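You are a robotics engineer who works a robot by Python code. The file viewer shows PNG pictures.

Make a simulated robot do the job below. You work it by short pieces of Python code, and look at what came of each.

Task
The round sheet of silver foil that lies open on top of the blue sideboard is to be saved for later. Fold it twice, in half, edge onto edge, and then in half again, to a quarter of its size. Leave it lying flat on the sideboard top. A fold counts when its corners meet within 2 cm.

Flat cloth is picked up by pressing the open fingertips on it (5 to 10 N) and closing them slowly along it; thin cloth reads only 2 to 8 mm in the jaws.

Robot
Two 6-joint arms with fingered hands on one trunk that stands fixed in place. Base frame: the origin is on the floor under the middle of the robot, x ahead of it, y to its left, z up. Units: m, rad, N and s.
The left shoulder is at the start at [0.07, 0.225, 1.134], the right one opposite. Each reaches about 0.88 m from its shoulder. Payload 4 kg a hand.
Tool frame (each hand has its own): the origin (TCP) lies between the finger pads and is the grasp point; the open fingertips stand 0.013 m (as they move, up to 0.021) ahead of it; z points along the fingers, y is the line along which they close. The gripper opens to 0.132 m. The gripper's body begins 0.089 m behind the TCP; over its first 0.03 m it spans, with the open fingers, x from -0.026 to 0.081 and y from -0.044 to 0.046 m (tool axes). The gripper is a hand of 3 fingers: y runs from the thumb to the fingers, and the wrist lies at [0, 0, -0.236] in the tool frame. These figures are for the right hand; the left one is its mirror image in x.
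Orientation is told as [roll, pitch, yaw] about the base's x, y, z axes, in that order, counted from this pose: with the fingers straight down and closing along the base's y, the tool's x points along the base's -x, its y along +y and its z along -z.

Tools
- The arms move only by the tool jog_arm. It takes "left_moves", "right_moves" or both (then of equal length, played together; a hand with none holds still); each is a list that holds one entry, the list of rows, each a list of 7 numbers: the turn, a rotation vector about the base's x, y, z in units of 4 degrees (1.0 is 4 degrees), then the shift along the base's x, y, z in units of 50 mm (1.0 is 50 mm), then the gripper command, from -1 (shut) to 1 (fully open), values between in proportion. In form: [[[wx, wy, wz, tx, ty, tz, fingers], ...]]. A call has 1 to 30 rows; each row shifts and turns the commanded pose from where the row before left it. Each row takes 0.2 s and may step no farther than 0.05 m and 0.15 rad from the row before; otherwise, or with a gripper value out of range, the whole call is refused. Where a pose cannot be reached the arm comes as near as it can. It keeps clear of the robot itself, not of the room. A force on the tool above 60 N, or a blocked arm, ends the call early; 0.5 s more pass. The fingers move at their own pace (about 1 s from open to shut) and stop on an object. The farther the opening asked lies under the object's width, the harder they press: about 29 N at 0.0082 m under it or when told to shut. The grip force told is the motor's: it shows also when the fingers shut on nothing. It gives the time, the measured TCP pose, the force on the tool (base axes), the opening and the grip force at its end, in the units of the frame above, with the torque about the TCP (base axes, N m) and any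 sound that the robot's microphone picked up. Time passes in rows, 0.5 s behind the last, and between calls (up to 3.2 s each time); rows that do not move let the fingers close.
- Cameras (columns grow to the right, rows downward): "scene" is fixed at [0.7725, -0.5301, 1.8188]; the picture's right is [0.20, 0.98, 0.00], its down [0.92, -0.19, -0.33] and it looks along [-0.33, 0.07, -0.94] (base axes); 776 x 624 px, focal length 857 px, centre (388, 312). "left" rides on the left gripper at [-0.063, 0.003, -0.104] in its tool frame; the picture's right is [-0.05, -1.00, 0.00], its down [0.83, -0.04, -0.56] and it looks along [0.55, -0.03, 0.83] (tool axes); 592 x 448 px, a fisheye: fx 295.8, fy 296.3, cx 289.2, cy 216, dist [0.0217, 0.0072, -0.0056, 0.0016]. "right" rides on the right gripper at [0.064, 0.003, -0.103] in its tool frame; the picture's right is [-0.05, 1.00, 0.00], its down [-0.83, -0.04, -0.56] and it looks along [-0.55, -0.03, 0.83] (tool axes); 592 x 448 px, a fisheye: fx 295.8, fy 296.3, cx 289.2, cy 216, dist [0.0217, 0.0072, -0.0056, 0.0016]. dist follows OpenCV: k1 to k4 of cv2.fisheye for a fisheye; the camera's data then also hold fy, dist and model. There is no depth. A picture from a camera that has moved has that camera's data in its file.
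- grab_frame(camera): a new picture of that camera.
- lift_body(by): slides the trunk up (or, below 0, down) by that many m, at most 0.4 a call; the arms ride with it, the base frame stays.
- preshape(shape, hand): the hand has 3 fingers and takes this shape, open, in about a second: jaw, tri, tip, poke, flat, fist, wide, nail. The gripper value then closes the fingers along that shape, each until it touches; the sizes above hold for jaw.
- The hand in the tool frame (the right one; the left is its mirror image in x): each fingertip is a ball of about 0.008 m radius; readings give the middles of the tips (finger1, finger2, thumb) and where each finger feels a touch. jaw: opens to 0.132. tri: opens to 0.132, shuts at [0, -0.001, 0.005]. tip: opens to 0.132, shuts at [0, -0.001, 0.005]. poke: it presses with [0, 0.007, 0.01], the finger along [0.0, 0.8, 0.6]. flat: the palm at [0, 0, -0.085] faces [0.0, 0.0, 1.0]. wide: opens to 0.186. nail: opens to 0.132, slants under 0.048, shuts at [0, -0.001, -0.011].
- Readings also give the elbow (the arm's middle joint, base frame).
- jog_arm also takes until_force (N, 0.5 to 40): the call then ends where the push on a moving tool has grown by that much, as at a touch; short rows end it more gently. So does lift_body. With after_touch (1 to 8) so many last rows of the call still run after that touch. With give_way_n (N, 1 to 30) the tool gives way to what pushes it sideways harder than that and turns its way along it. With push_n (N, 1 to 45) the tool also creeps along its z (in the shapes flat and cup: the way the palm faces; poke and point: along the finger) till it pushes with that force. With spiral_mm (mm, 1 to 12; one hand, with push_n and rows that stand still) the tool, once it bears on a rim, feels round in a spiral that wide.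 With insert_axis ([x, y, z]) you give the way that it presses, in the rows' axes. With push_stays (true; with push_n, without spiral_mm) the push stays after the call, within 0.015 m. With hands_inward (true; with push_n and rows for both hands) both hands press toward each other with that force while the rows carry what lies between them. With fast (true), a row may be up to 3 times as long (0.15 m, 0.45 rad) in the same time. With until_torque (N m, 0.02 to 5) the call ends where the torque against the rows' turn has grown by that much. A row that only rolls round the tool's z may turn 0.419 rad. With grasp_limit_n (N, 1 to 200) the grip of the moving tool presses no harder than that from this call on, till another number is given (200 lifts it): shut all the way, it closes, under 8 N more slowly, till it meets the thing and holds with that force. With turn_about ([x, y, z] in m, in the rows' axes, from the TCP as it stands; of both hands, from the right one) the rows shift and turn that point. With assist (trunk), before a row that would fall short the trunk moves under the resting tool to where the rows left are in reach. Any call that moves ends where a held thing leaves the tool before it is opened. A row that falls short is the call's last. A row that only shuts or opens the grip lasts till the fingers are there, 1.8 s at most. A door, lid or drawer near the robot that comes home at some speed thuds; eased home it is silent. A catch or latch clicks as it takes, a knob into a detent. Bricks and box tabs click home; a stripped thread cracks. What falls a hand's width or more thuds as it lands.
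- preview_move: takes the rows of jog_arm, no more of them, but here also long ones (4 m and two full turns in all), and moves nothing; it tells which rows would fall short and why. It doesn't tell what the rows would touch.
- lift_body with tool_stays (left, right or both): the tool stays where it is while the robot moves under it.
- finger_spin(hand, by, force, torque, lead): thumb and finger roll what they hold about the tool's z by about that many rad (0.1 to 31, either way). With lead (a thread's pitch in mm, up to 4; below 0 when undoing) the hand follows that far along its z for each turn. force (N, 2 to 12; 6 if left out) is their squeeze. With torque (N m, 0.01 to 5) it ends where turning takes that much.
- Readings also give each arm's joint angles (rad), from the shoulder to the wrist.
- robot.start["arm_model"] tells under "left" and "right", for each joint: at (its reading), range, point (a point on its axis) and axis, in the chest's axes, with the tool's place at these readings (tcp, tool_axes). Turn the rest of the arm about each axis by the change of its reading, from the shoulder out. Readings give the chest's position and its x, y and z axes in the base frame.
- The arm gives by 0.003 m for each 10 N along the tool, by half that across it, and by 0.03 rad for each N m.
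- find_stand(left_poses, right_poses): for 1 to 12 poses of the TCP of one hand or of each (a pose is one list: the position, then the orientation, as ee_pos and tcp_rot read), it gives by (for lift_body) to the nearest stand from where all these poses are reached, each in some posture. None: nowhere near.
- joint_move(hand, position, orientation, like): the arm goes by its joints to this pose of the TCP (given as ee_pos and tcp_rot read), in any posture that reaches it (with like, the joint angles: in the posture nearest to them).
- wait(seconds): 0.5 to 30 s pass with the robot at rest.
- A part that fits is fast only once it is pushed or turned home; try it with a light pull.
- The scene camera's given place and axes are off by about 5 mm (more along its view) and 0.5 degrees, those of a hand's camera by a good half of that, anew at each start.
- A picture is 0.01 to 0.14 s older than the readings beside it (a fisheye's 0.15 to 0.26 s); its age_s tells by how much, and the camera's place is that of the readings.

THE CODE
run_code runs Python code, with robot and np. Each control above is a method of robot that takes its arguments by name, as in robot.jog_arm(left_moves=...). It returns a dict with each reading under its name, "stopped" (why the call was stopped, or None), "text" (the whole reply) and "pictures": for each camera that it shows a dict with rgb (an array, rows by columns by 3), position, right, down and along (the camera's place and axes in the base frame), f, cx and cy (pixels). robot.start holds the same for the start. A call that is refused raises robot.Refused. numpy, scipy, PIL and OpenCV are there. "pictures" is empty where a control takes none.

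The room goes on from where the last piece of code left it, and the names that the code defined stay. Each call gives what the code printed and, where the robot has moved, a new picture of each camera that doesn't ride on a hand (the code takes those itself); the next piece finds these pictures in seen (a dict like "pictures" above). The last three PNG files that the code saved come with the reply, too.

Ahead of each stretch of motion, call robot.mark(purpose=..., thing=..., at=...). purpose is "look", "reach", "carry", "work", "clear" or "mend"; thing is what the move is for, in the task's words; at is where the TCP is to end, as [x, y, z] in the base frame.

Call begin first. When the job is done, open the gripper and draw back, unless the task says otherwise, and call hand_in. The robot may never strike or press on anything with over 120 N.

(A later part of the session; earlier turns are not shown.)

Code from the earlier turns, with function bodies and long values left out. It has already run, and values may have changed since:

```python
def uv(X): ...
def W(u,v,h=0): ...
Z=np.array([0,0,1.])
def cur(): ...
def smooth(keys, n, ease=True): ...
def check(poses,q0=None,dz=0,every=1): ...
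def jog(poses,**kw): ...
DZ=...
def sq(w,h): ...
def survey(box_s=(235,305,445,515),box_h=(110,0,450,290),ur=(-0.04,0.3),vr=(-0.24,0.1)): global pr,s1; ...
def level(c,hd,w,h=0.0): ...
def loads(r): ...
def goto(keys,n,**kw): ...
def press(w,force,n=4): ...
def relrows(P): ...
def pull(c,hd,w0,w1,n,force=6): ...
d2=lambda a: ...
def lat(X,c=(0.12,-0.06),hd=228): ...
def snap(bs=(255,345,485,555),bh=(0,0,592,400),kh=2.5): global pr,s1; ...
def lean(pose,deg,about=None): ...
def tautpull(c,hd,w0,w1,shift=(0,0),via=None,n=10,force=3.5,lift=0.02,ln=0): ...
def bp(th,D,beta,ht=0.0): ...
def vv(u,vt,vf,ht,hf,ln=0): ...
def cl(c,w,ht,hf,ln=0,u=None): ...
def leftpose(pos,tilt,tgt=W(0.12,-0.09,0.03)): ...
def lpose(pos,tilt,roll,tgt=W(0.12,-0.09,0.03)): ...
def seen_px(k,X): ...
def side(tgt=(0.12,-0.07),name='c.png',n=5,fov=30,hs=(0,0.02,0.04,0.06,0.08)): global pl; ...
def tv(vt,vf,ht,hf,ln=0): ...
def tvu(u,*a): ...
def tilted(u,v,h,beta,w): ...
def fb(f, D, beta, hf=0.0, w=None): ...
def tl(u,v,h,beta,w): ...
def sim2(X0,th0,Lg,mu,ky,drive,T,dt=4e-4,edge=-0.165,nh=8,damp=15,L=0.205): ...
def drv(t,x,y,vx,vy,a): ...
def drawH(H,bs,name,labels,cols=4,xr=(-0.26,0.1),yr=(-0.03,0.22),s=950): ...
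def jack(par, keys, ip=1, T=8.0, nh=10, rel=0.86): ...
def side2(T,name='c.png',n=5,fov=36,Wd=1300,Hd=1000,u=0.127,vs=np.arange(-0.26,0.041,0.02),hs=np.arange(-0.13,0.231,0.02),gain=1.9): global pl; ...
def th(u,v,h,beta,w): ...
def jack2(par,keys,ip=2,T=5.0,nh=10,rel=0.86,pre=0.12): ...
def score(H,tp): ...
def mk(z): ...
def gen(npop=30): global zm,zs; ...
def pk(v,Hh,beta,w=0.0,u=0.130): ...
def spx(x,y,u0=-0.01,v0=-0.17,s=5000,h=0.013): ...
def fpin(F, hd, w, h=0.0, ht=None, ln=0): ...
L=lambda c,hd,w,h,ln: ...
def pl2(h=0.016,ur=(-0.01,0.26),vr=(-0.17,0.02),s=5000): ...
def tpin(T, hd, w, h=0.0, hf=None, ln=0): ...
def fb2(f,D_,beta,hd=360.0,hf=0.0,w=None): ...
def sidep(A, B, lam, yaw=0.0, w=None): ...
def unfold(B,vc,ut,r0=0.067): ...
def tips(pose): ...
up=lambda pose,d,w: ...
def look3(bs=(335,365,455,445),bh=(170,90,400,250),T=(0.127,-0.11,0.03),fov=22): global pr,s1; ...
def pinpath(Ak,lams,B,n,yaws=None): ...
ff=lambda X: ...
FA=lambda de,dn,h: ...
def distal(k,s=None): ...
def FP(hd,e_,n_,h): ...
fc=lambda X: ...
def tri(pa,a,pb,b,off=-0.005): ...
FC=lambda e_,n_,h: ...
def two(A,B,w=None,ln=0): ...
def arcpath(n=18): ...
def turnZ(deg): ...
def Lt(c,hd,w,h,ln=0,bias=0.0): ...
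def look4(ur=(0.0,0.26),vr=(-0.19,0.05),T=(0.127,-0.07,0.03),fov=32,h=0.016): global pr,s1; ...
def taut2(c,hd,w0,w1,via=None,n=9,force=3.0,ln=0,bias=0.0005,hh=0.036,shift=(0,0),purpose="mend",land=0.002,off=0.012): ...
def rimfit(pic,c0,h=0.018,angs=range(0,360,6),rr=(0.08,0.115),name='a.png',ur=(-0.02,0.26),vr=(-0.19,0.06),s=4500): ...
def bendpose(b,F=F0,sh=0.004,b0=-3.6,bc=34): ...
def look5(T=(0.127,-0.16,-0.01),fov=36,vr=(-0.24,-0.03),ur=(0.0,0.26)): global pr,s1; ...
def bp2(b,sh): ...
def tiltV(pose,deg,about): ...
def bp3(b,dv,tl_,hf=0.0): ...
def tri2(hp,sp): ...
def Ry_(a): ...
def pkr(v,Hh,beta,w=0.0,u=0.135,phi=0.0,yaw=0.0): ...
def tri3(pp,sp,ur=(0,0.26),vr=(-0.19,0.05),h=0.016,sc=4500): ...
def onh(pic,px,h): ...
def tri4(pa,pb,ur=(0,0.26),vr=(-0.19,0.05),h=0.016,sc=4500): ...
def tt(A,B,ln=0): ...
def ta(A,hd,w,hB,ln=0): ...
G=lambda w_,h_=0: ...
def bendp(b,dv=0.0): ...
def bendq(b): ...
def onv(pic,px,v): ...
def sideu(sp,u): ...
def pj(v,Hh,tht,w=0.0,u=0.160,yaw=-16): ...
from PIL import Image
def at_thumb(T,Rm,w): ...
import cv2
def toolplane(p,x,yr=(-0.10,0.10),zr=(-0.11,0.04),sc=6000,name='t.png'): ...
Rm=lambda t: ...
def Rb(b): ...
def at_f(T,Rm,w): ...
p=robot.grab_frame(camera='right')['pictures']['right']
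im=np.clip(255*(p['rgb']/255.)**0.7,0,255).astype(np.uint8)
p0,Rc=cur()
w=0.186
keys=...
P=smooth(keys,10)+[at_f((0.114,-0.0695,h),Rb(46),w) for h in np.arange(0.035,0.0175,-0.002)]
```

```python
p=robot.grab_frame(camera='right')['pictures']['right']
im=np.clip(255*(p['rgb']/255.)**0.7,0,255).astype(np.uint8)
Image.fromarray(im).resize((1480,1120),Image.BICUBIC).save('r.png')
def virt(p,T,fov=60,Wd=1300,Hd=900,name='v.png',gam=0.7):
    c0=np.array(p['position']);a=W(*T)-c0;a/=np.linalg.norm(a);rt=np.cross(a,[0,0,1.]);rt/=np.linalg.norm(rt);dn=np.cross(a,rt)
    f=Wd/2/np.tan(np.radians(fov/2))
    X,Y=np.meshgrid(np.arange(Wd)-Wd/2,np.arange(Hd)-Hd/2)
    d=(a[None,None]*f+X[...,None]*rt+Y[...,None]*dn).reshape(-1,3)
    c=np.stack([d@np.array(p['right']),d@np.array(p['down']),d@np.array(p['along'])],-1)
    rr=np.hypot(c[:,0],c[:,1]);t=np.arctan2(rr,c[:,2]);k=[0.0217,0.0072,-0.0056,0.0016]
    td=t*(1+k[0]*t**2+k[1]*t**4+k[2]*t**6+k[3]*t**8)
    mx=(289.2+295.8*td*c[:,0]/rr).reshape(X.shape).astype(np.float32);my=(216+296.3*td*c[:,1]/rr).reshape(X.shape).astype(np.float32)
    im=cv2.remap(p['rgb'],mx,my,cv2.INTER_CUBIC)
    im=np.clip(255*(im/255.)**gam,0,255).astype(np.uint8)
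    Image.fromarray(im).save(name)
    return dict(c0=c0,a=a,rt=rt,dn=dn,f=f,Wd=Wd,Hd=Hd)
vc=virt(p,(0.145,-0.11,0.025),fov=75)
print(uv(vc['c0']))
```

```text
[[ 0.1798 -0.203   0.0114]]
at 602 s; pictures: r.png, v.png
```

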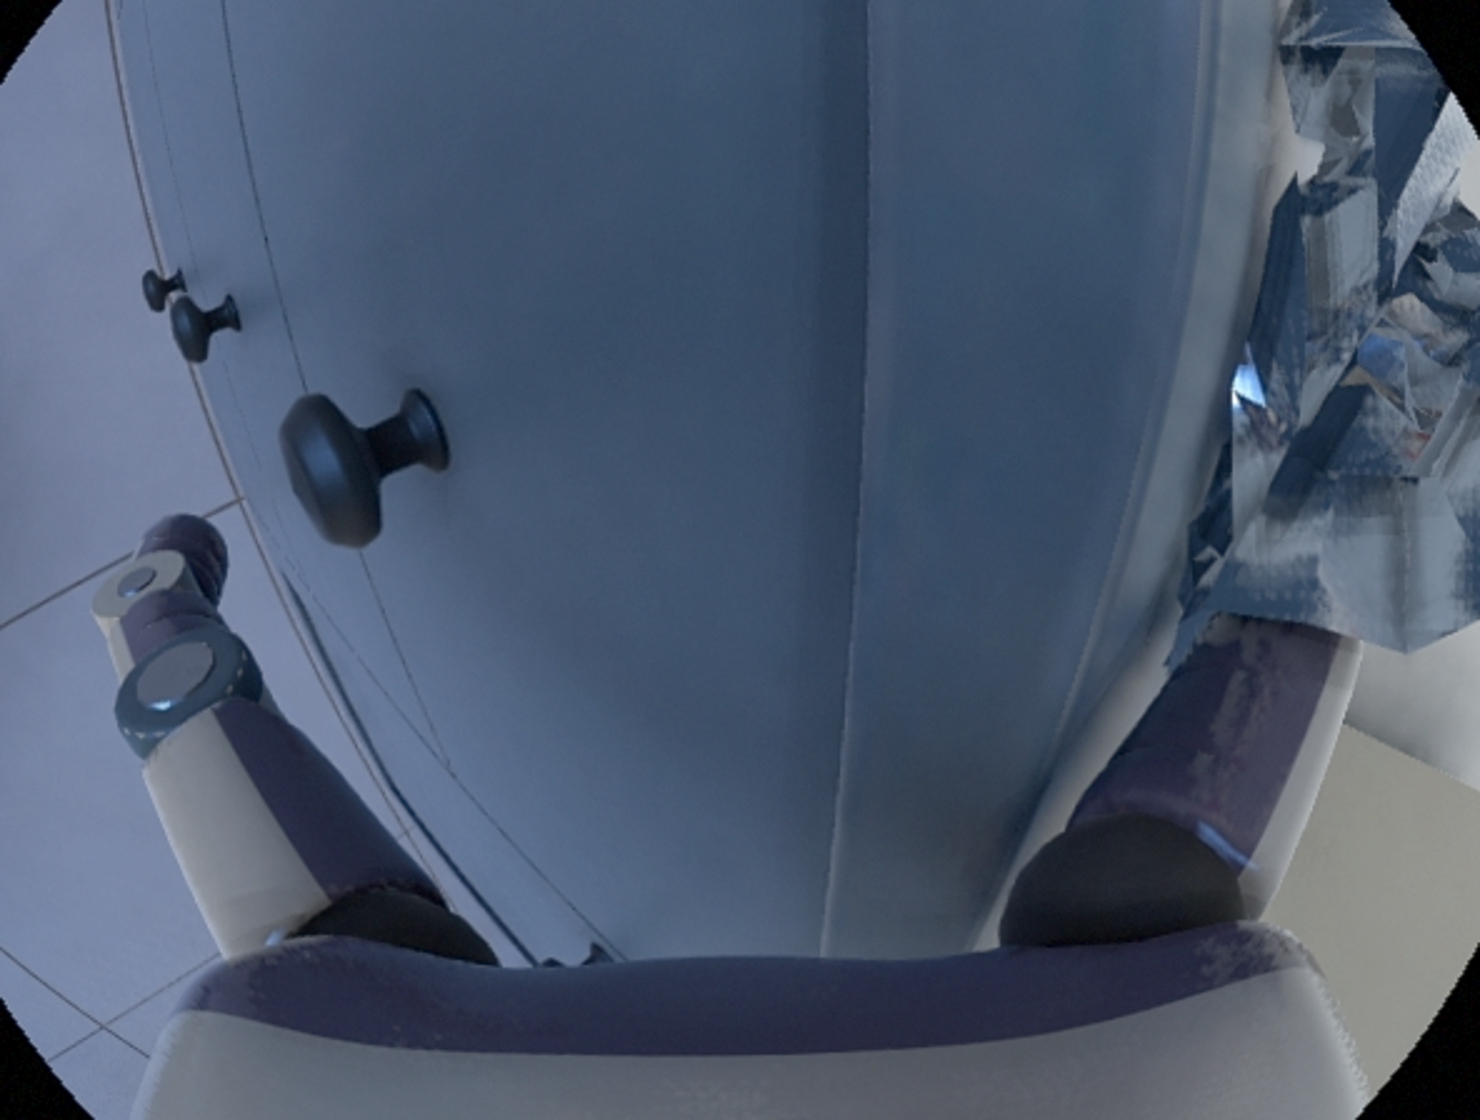

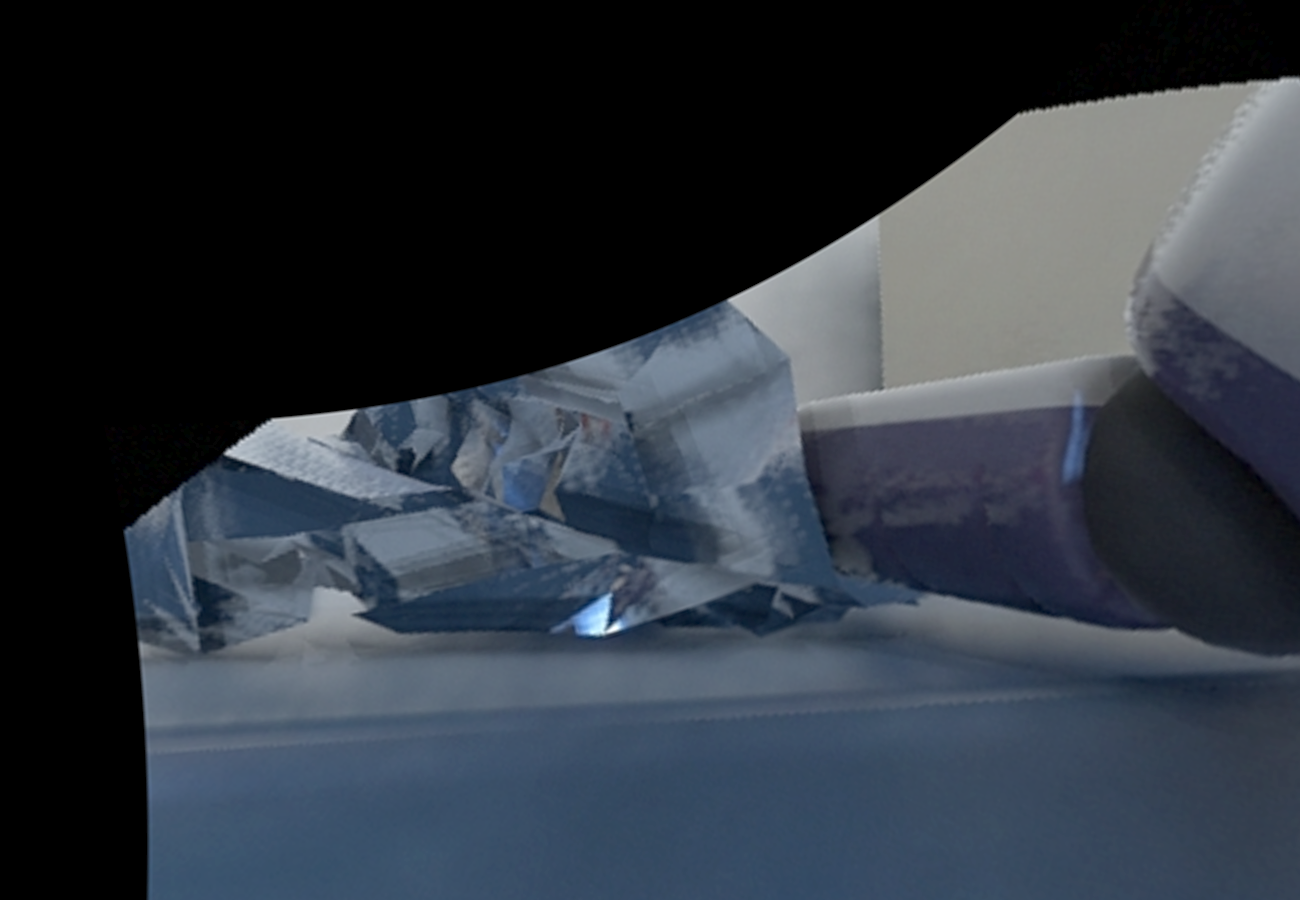

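```python
p0,Rc=cur()
P=[(p0-Z*d,Rc,w) for d in np.arange(0.001,0.0065,0.001)]
r=jog(P,until_force=4)
print(tips(cur()+(w,)))
print(r['text'])
p=robot.grab_frame(camera='right')['pictures']['right']
vc=virt(p,(0.145,-0.11,0.025),fov=75)
```

```text
t 603.7 stop stopped in row 6 (right hand): the force on the tool changed by as much as was asked; the commanded pose now lies on the row's line, as far along as the tool got uvh [ 0.1183 -0.1308 -0.0628] rpy [  46.4    0.2 -135.4] F(uvz) [0.9 0.5 3. ] T [-0.1, -0.07, 0.0] w 0.1852 gf 0.1
  tips [[0.012, 0.1014, -0.0115], [-0.0125, 0.1016, -0.0117], [0.0, -0.1022, -0.0161]] q [2.231, 0.621, 0.0, 2.073, 0.559, 0.915, -0.447] elbow [-0.0176 -0.3297  0.4002] chest [0.0194, -0.0006, 1.0542]
   {"right joints allow a turn about the tool's z of": [3.316, -2.443], 'stopped in row 6 (right hand)': "the force on the tool changed by as much as was asked; the commanded pose now lies on the row's line, as far along as the tool got"}
[array([ 0.13  , -0.0694,  0.0196]), array([ 0.106 , -0.0694,  0.0195]), array([ 0.1185, -0.2125, -0.1258])]
time: 603.7
left_ee_pos: [0.589, -0.1125, 0.8643]
left_tcp_rot: [-0.003, 1.142, 1.492]
left_wrist_force: [0.3, -0.6, -0.3]
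left_torque: [0.04, 0.01, 0.04]
left_width: 0.1319
left_grasp_force: 0.1
left_shape: jaw
left_fingertips: [[-0.0114, 0.0746, 0.005], [0.012, 0.074, 0.0043], [0.0001, -0.0752, 0.0042]]
left_joint angles: [2.107, -0.297, 0.0, 1.351, 1.508, -1.243, 2.351]
left_elbow: [0.3495, 0.1298, 1.1861]
right_ee_pos: [0.5329, -0.4594, 0.7272]
right_tcp_rot: [0.809, 0.003, -2.363]
right_wrist_force: [1.0, 0.3, 3.0]
right_torque: [-0.1, -0.07, 0.0]
right_width: 0.1852
right_grasp_force: 0.1
right_shape: wide
right_fingertips: [[0.012, 0.1014, -0.0115], [-0.0125, 0.1016, -0.0117], [0.0, -0.1022, -0.0161]]
right_joint angles: [2.231, 0.621, 0.0, 2.073, 0.559, 0.915, -0.447]
right_elbow: [0.2965, -0.4133, 1.1902]
right joints allow a turn about the tool's z of: [3.316, -2.443]
trunk travel left (down, up): [-0.587, 0.253]
chest position: [0.0194, -0.0006, 1.0542]
chest axes: [[0.9998, 0.0, -0.0187], [0.0, 1.0, -0.0002], [0.0187, 0.0002, 0.9998]]
stopped in row 6 (right hand): the force on the tool changed by as much as was asked; the commanded pose now lies on the row's line, as far along as the tool got
at 604 s; pictures: scene, v.png
```

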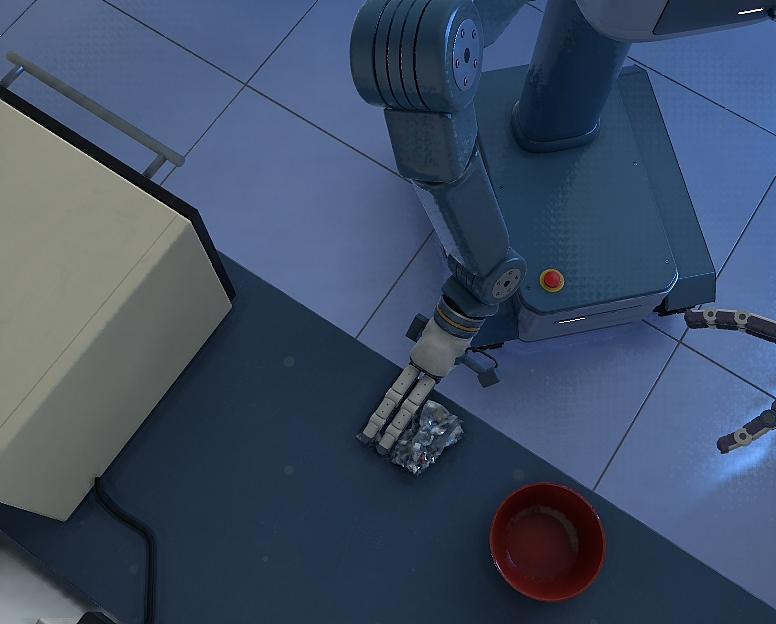

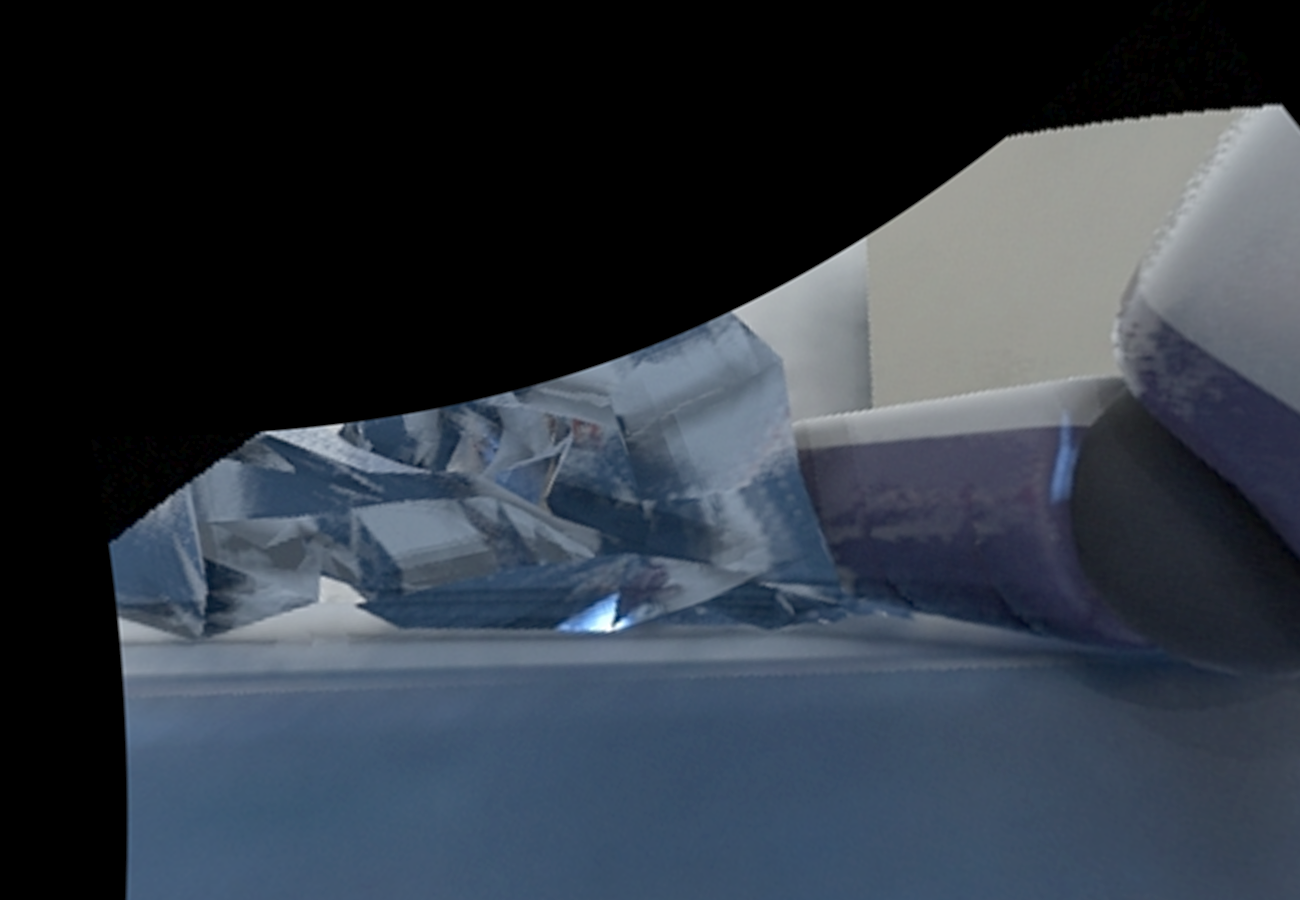

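```python
p0,Rc=cur()
keys=[(p0,Rc,w),
 at_f((0.116,-0.070,0.045),Rb(46),w),
 at_f((0.122,-0.070,0.076),Rb(46),w),
 at_f((0.145,-0.069,0.090),Rb(46),w),
 at_f((0.168,-0.068,0.086),Rb(46),w)]
P=smooth(keys,11)
check(P,dz=DZ,every=5)
robot.mark(purpose='reach',thing='silver foil, near half of the quarter',at=list(map(float,P[-1][0])))
r=jog(P)
look4()
p=robot.grab_frame(camera='right')['pictures']['right']
vc=virt(p,(0.15,-0.105,0.025),fov=75,name='b.png')
```

```text
0 [ 0.1172 -0.1312 -0.0568] [ 2.26  0.63  2.08  0.58  0.91 -0.47] err 0.0 0.0 elb [-0.01 -0.32  0.4 ] wr [ 0.12 -0.3   0.11] oven 0.231
5 [ 0.1231 -0.1319 -0.0041] [ 2.44  0.67  2.14  0.72  0.91 -0.66] err 0.0 0.0 elb [-0.04 -0.33  0.43] wr [ 0.12 -0.3   0.16] oven 0.235
10 [ 0.168  -0.1299  0.004 ] [ 2.39  0.41  2.06  0.85  0.78 -0.55] err 0.0 0.0 elb [ 0.04 -0.36  0.45] wr [ 0.17 -0.3   0.17] oven 0.299
t 606.8 stop None uvh [ 0.1648 -0.1291  0.0005] rpy [  45.1   -0.2 -135.2] F(uvz) [-0.5 -0.9  0.7] T [0.02, 0.01, 0.01] w 0.1848 gf 0.0
  tips [[0.012, 0.1014, -0.0115], [-0.0122, 0.101, -0.0119], [0.0, -0.1022, -0.0161]] q [2.395, 0.433, 0.0, 2.066, 0.853, 0.775, -0.578] elbow [ 0.0137 -0.3727  0.4577] chest [0.0198, -0.0008, 1.0542]
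   {"right joints allow a turn about the tool's z of": [3.491, -2.269]}
at 607 s; pictures: scene, a.png, c.png, b.png
```

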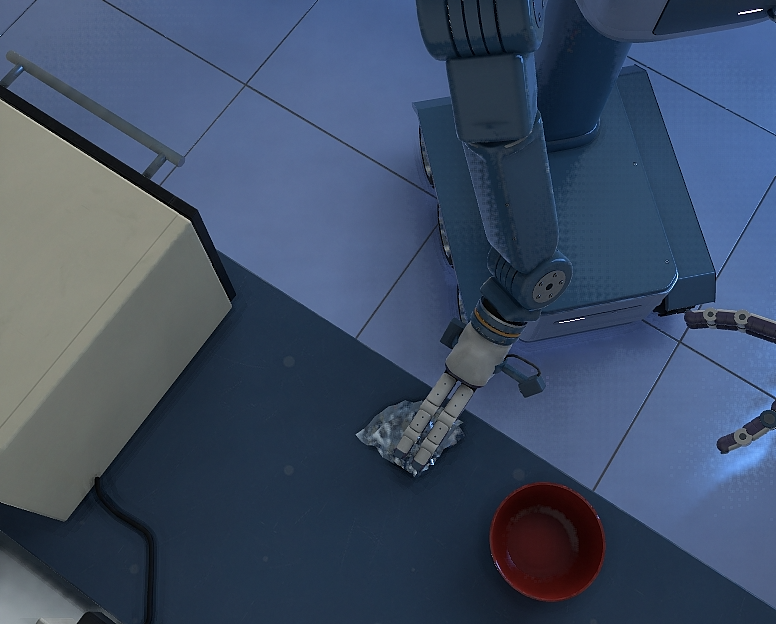

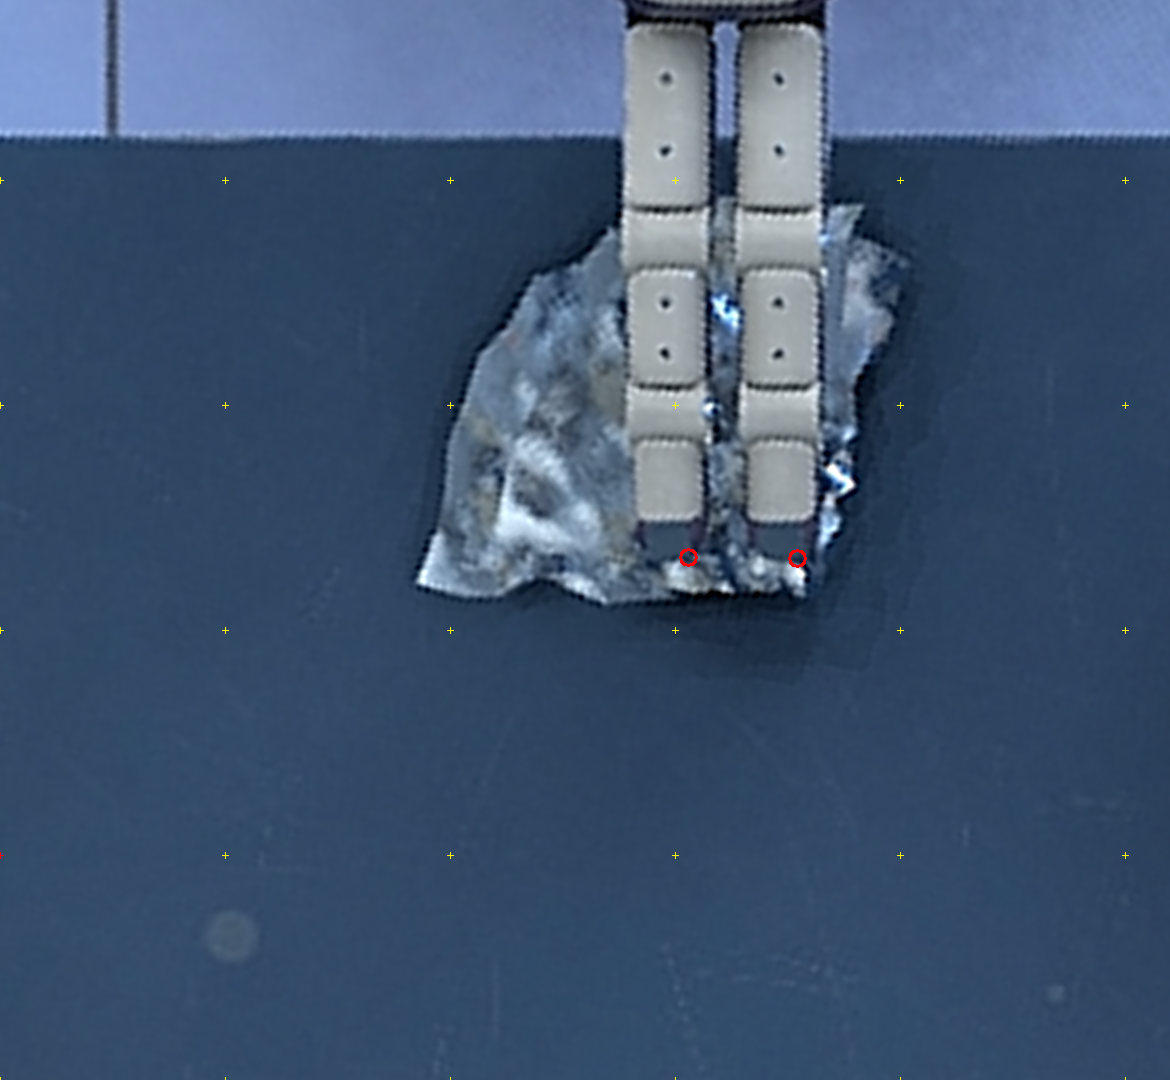

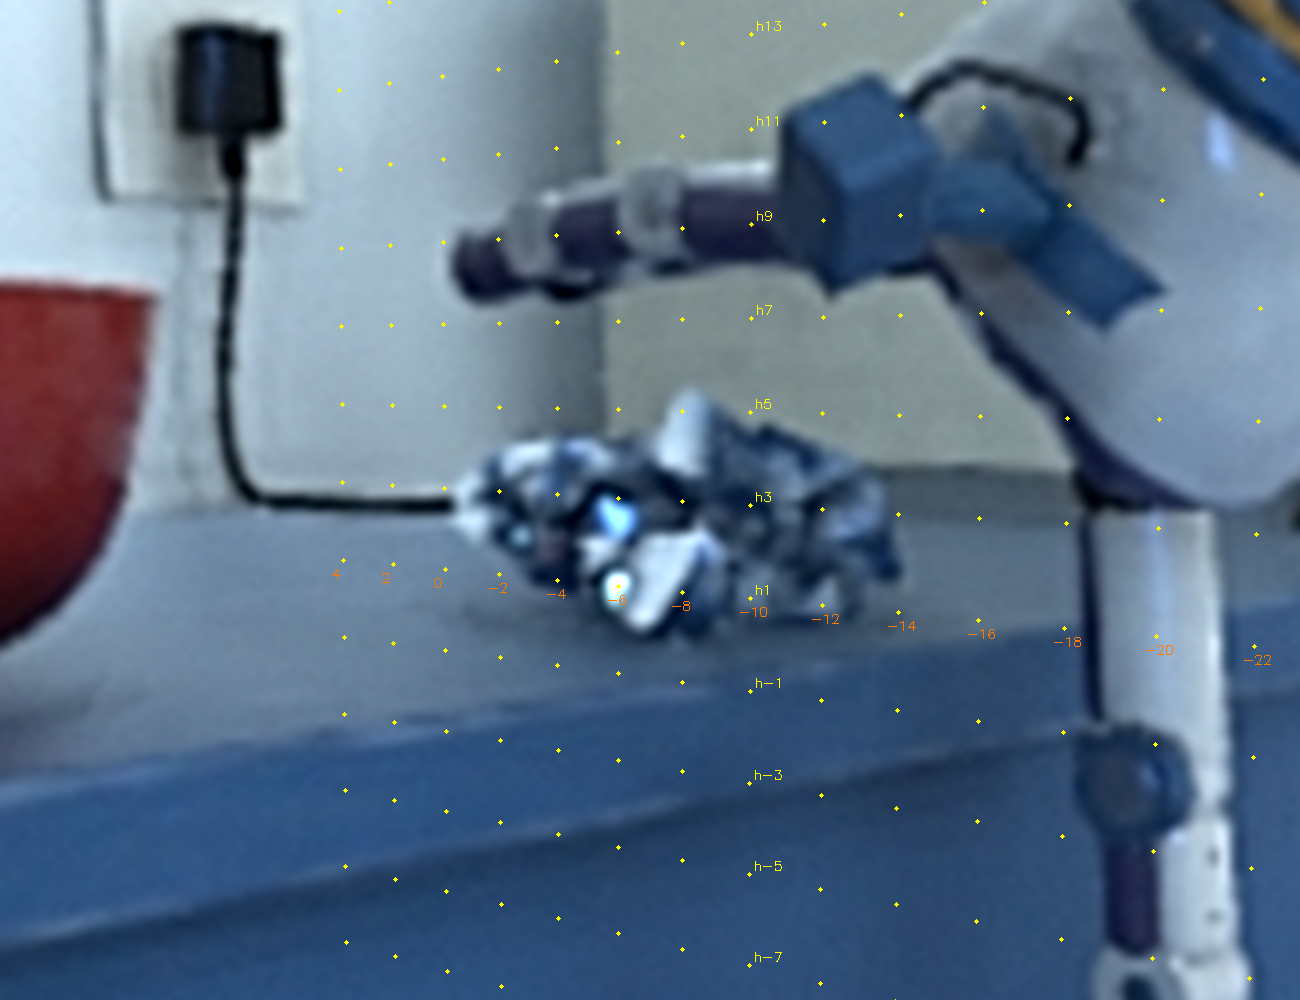

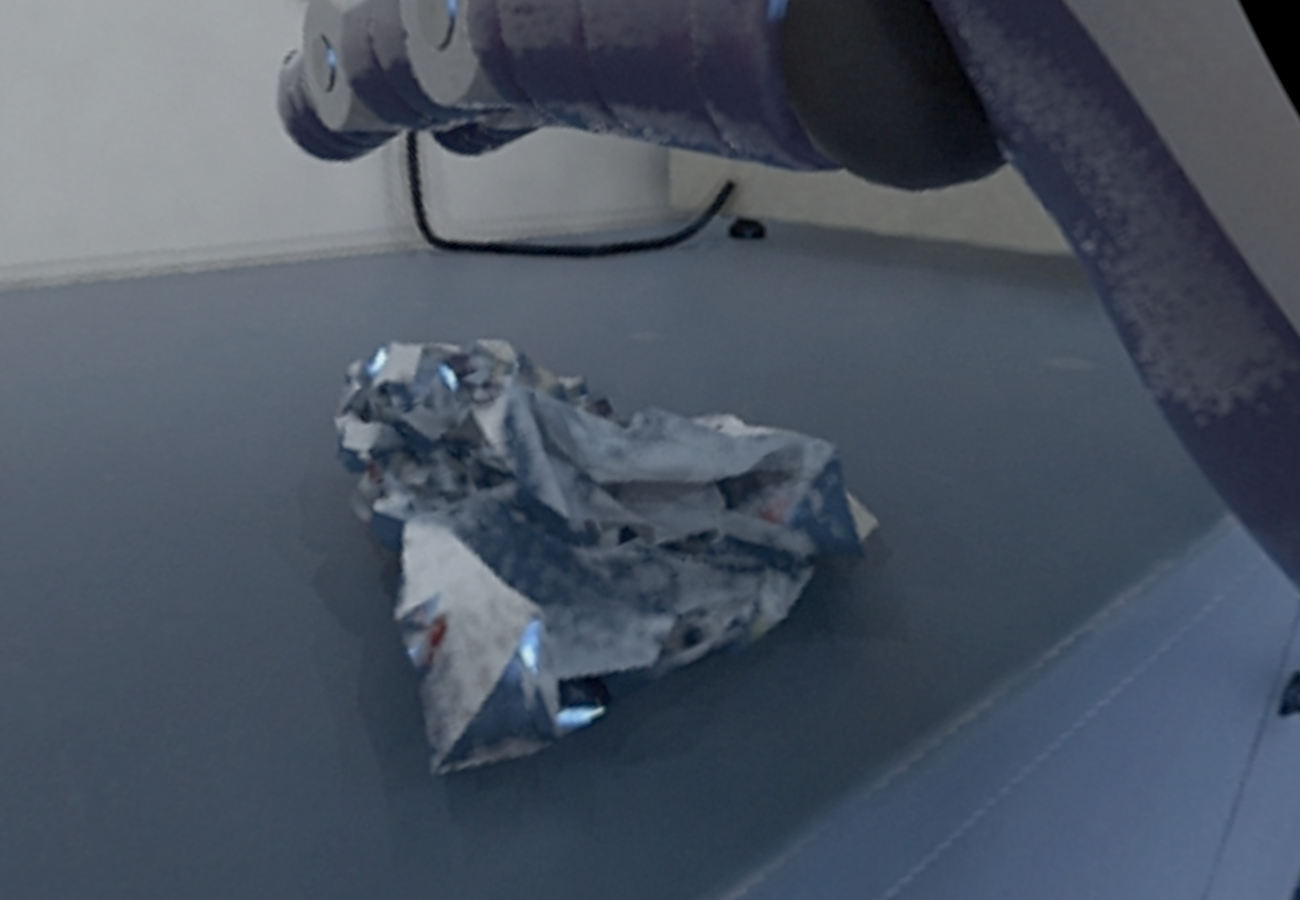

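```python
def vray(vc,px):
    d=vc['a']*vc['f']+(px[0]-vc['Wd']/2)*vc['rt']+(px[1]-vc['Hd']/2)*vc['dn'];return d/np.linalg.norm(d)
SC=np.array(seen['scene']['position'])
def tri_pv(pp,px,vc,ur=(0,0.26),vr=(-0.19,0.05),h=0.016,sc=4500):
    X=W(ur[0]+pp[0]/sc,vr[0]+pp[1]/sc,h);d1=X-SC;d1/=np.linalg.norm(d1);d2=vray(vc,px)
    t=np.linalg.lstsq(np.c_[d1,-d2],vc['c0']-SC,rcond=None)[0]
    return uv(SC+t[0]*d1)[0],uv(vc['c0']+t[1]*d2)[0]
print('upper',tri_pv((862,207),(520,385),vc),tri3((862,207),(690,392)))
print('lower',tri_pv((912,260),(437,772),vc),tri3((912,260),(640,632)))
print('centre',tri_pv((803,595),(345,375),vc),tri3((803,595),(458,515)))
print('step top',tri_pv((625,225),(830,445),vc))
print('step foot',tri_pv((610,230),(862,553),vc))
print('ear ridge',tri_pv((850,255),(540,615),vc),tri_pv((890,335),(398,615),vc))
```

```text
upper (array([ 0.1932, -0.1359,  0.0515]), array([ 0.1912, -0.1369,  0.0518])) (array([ 0.1934, -0.1391,  0.0544]), array([ 0.1908, -0.1418,  0.0552]))
lower (array([ 0.2025, -0.1333,  0.0112]), array([ 0.2018, -0.1335,  0.0113])) (array([ 0.2025, -0.1372,  0.0117]), array([ 0.2007, -0.1389,  0.0122]))
centre (array([ 0.1794, -0.0556,  0.0312]), array([ 0.179 , -0.0557,  0.0313])) (array([ 0.1792, -0.06  ,  0.0282]), array([ 0.1768, -0.062 ,  0.0286]))
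step top (array([ 0.1406, -0.1361,  0.0335]), array([ 0.1425, -0.134 ,  0.0329]))
step foot (array([ 0.1356, -0.1388,  0.0164]), array([ 0.1371, -0.1371,  0.0158]))
ear ridge (array([ 0.1893, -0.1316,  0.0237]), array([ 0.1878, -0.1323,  0.0239])) (array([ 0.1979, -0.1149,  0.019 ]), array([ 0.197 , -0.1152,  0.0191]))
at 607 s; pictures: none, as the robot has not moved
```

```python
p0,Rc=cur()
keys=[(p0,Rc,w),
 at_f((0.175,-0.065,0.064),Rb(45.5),w),
 at_f((0.179,-0.064,0.046),Rb(45.5),w),
 at_f((0.181,-0.064,0.032),Rb(45.5),w)]
P=smooth(keys,9)+[at_f((0.181,-0.064,h),Rb(45.5),w) for h in np.arange(0.030,0.0115,-0.0015)]
check(P,dz=DZ,every=7)
robot.mark(purpose='work',thing='silver foil, pressing the quarter flat',at=list(map(float,at_f((0.181,-0.064,0.019),Rb(45.5),w)[0])))
r=jog(P,until_force=4)
print(tips(cur()+(w,)))
look4()
p=robot.grab_frame(camera='right')['pictures']['right']
vc=virt(p,(0.16,-0.115,0.015),fov=75,name='b.png')
```

```text
0 [ 0.1671 -0.1288 -0.0026] [ 2.38  0.41  2.05  0.85  0.76 -0.56] err 0.0 0.0 elb [ 0.04 -0.35  0.45] wr [ 0.17 -0.3   0.16] oven 0.296
7 [ 0.1806 -0.1265 -0.0457] [ 2.22  0.33  1.97  0.8   0.74 -0.4 ] err 0.0 0.0 elb [ 0.08 -0.35  0.42] wr [ 0.18 -0.3   0.12] oven 0.313
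14 [ 0.181  -0.1266 -0.059 ] [ 2.18  0.32  1.95  0.77  0.75 -0.36] err 0.0 0.0 elb [ 0.09 -0.35  0.41] wr [ 0.18 -0.3   0.11] oven 0.314
21 [ 0.181  -0.1266 -0.0695] [ 2.15  0.31  1.93  0.76  0.75 -0.34] err 0.0 0.0 elb [ 0.1  -0.34  0.4 ] wr [ 0.18 -0.3   0.1 ] oven 0.315
t 612.1 stop stopped in row 22 (right hand): the force on the tool changed by as much as was asked; the commanded pose now lies on the row's line, as far along as the tool got uvh [ 0.1809 -0.1279 -0.063 ] rpy [  46.     0.2 -135.5] F(uvz) [-0.4  0.1  1.3] T [-0.09, -0.02, 0.01] w 0.1847 gf 0.1
  tips [[0.012, 0.1014, -0.0115], [-0.0122, 0.101, -0.0119], [0.0, -0.1022, -0.0161]] q [2.164, 0.312, 0.0, 1.946, 0.754, 0.761, -0.335] elbow [ 0.0756 -0.3629  0.4136] chest [0.0196, -0.0007, 1.0541]
   {"right joints allow a turn about the tool's z of": [3.316, -2.618], 'stopped in row 22 (right hand)': "the force on the tool changed by as much as was asked; the commanded pose now lies on the row's line, as far along as the tool got"}
[array([ 0.1924, -0.066 ,  0.0191]), array([ 0.1684, -0.066 ,  0.019 ]), array([ 0.1813, -0.21  , -0.1255])]
at 612 s; pictures: scene, a.png, c.png, b.png
```

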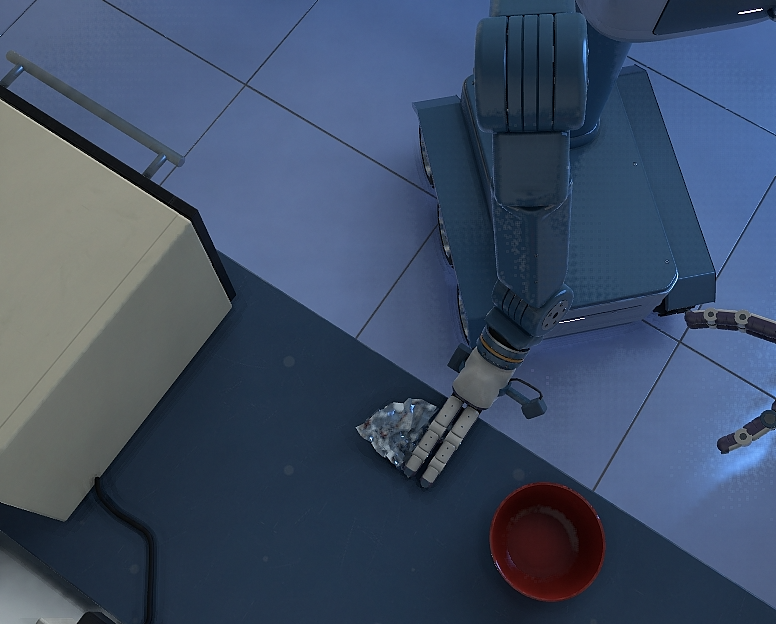

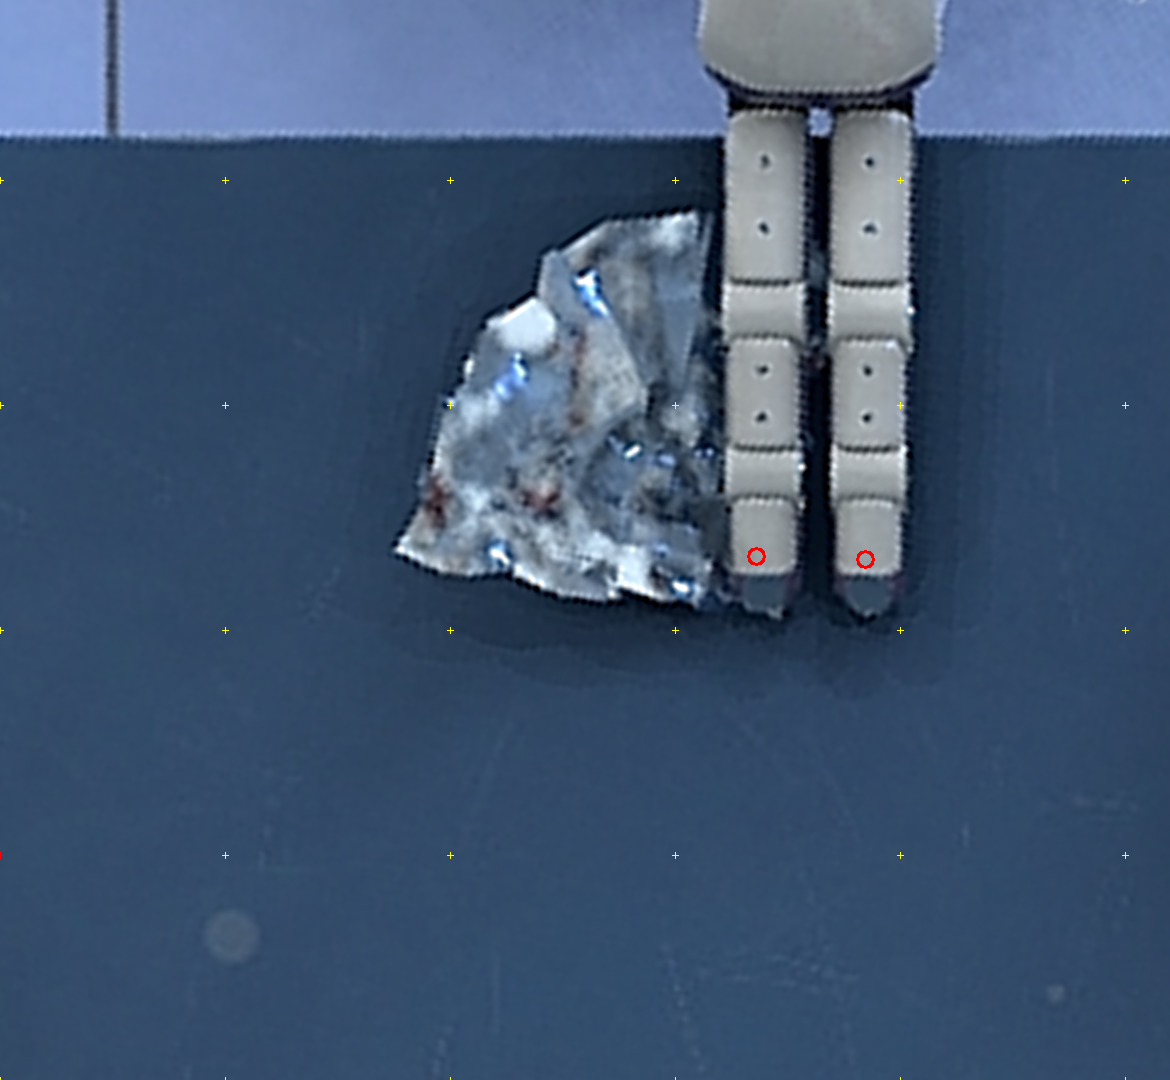

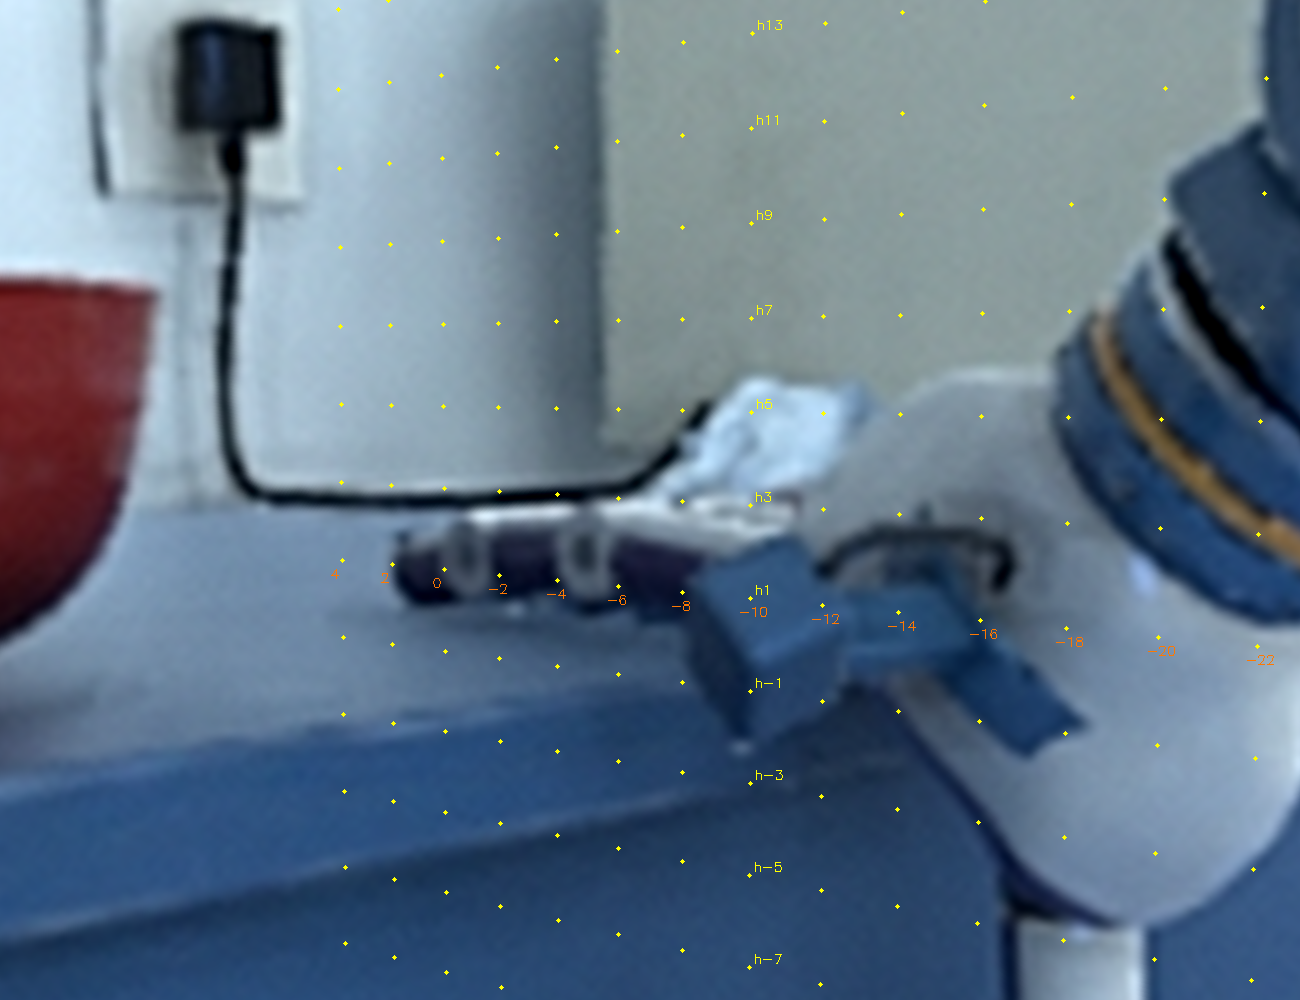

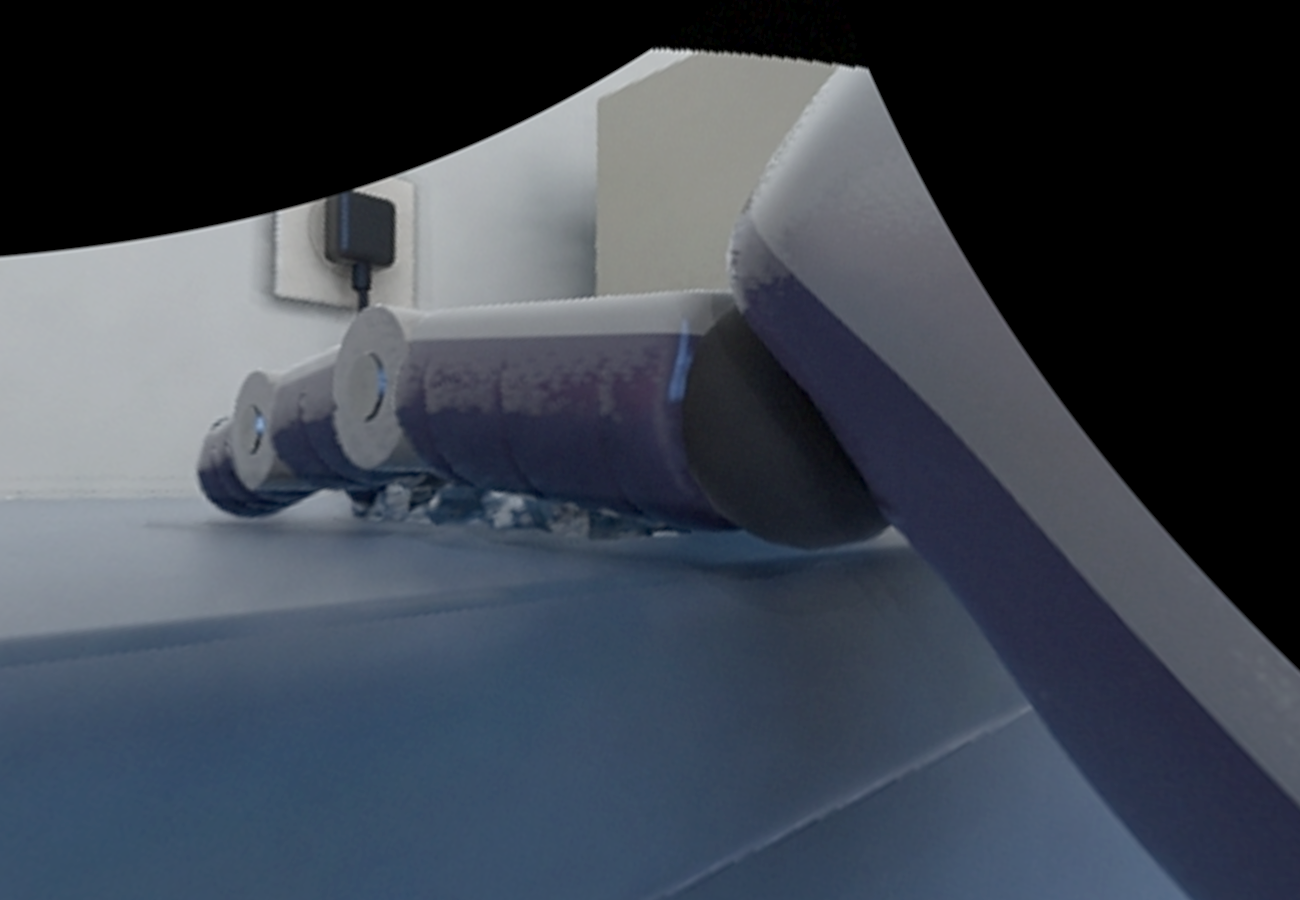

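```python
p0,Rc=cur()
keys=[(p0,Rc,w),
 at_f((0.183,-0.066,0.045),Rb(46),w),
 at_f((0.186,-0.070,0.080),Rb(46),w),
 at_f((0.188,-0.078,0.115),Rb(46),w)]
P=smooth(keys,8)
check(P,dz=DZ,every=7)
robot.mark(purpose='clear',thing='silver foil',at=list(map(float,P[-1][0])))
r=jog(P)
look4()
p=robot.grab_frame(camera='right')['pictures']['right']
vc=virt(p,(0.145,-0.10,0.02),fov=55,name='b.png')
```

```text
0 [ 0.1816 -0.1276 -0.0551] [ 2.19  0.31  1.96  0.77  0.76 -0.36] err 0.0 0.0 elb [ 0.09 -0.35  0.41] wr [ 0.18 -0.3   0.11] oven 0.316
7 [ 0.188  -0.1399  0.033 ] [ 2.46  0.3   2.08  0.99  0.72 -0.58] err 0.0 0.0 elb [ 0.06 -0.38  0.48] wr [ 0.19 -0.31  0.2 ] oven 0.325
t 614.1 stop None uvh [ 0.1875 -0.1391  0.0342] rpy [  46.     0.  -135.4] F(uvz) [ 0.4 -0.4 -0.5] T [0.02, -0.01, 0.0] w 0.1852 gf 0.1
  tips [[0.012, 0.1014, -0.0115], [-0.0117, 0.102, -0.0118], [0.0, -0.1022, -0.0161]] q [2.463, 0.304, 0.0, 2.077, 0.986, 0.721, -0.592] elbow [ 0.0403 -0.4038  0.4862] chest [0.0197, -0.0007, 1.0542]
   {"right joints allow a turn about the tool's z of": [3.665, -2.269]}
at 614 s; pictures: scene, a.png, c.png, b.png
```

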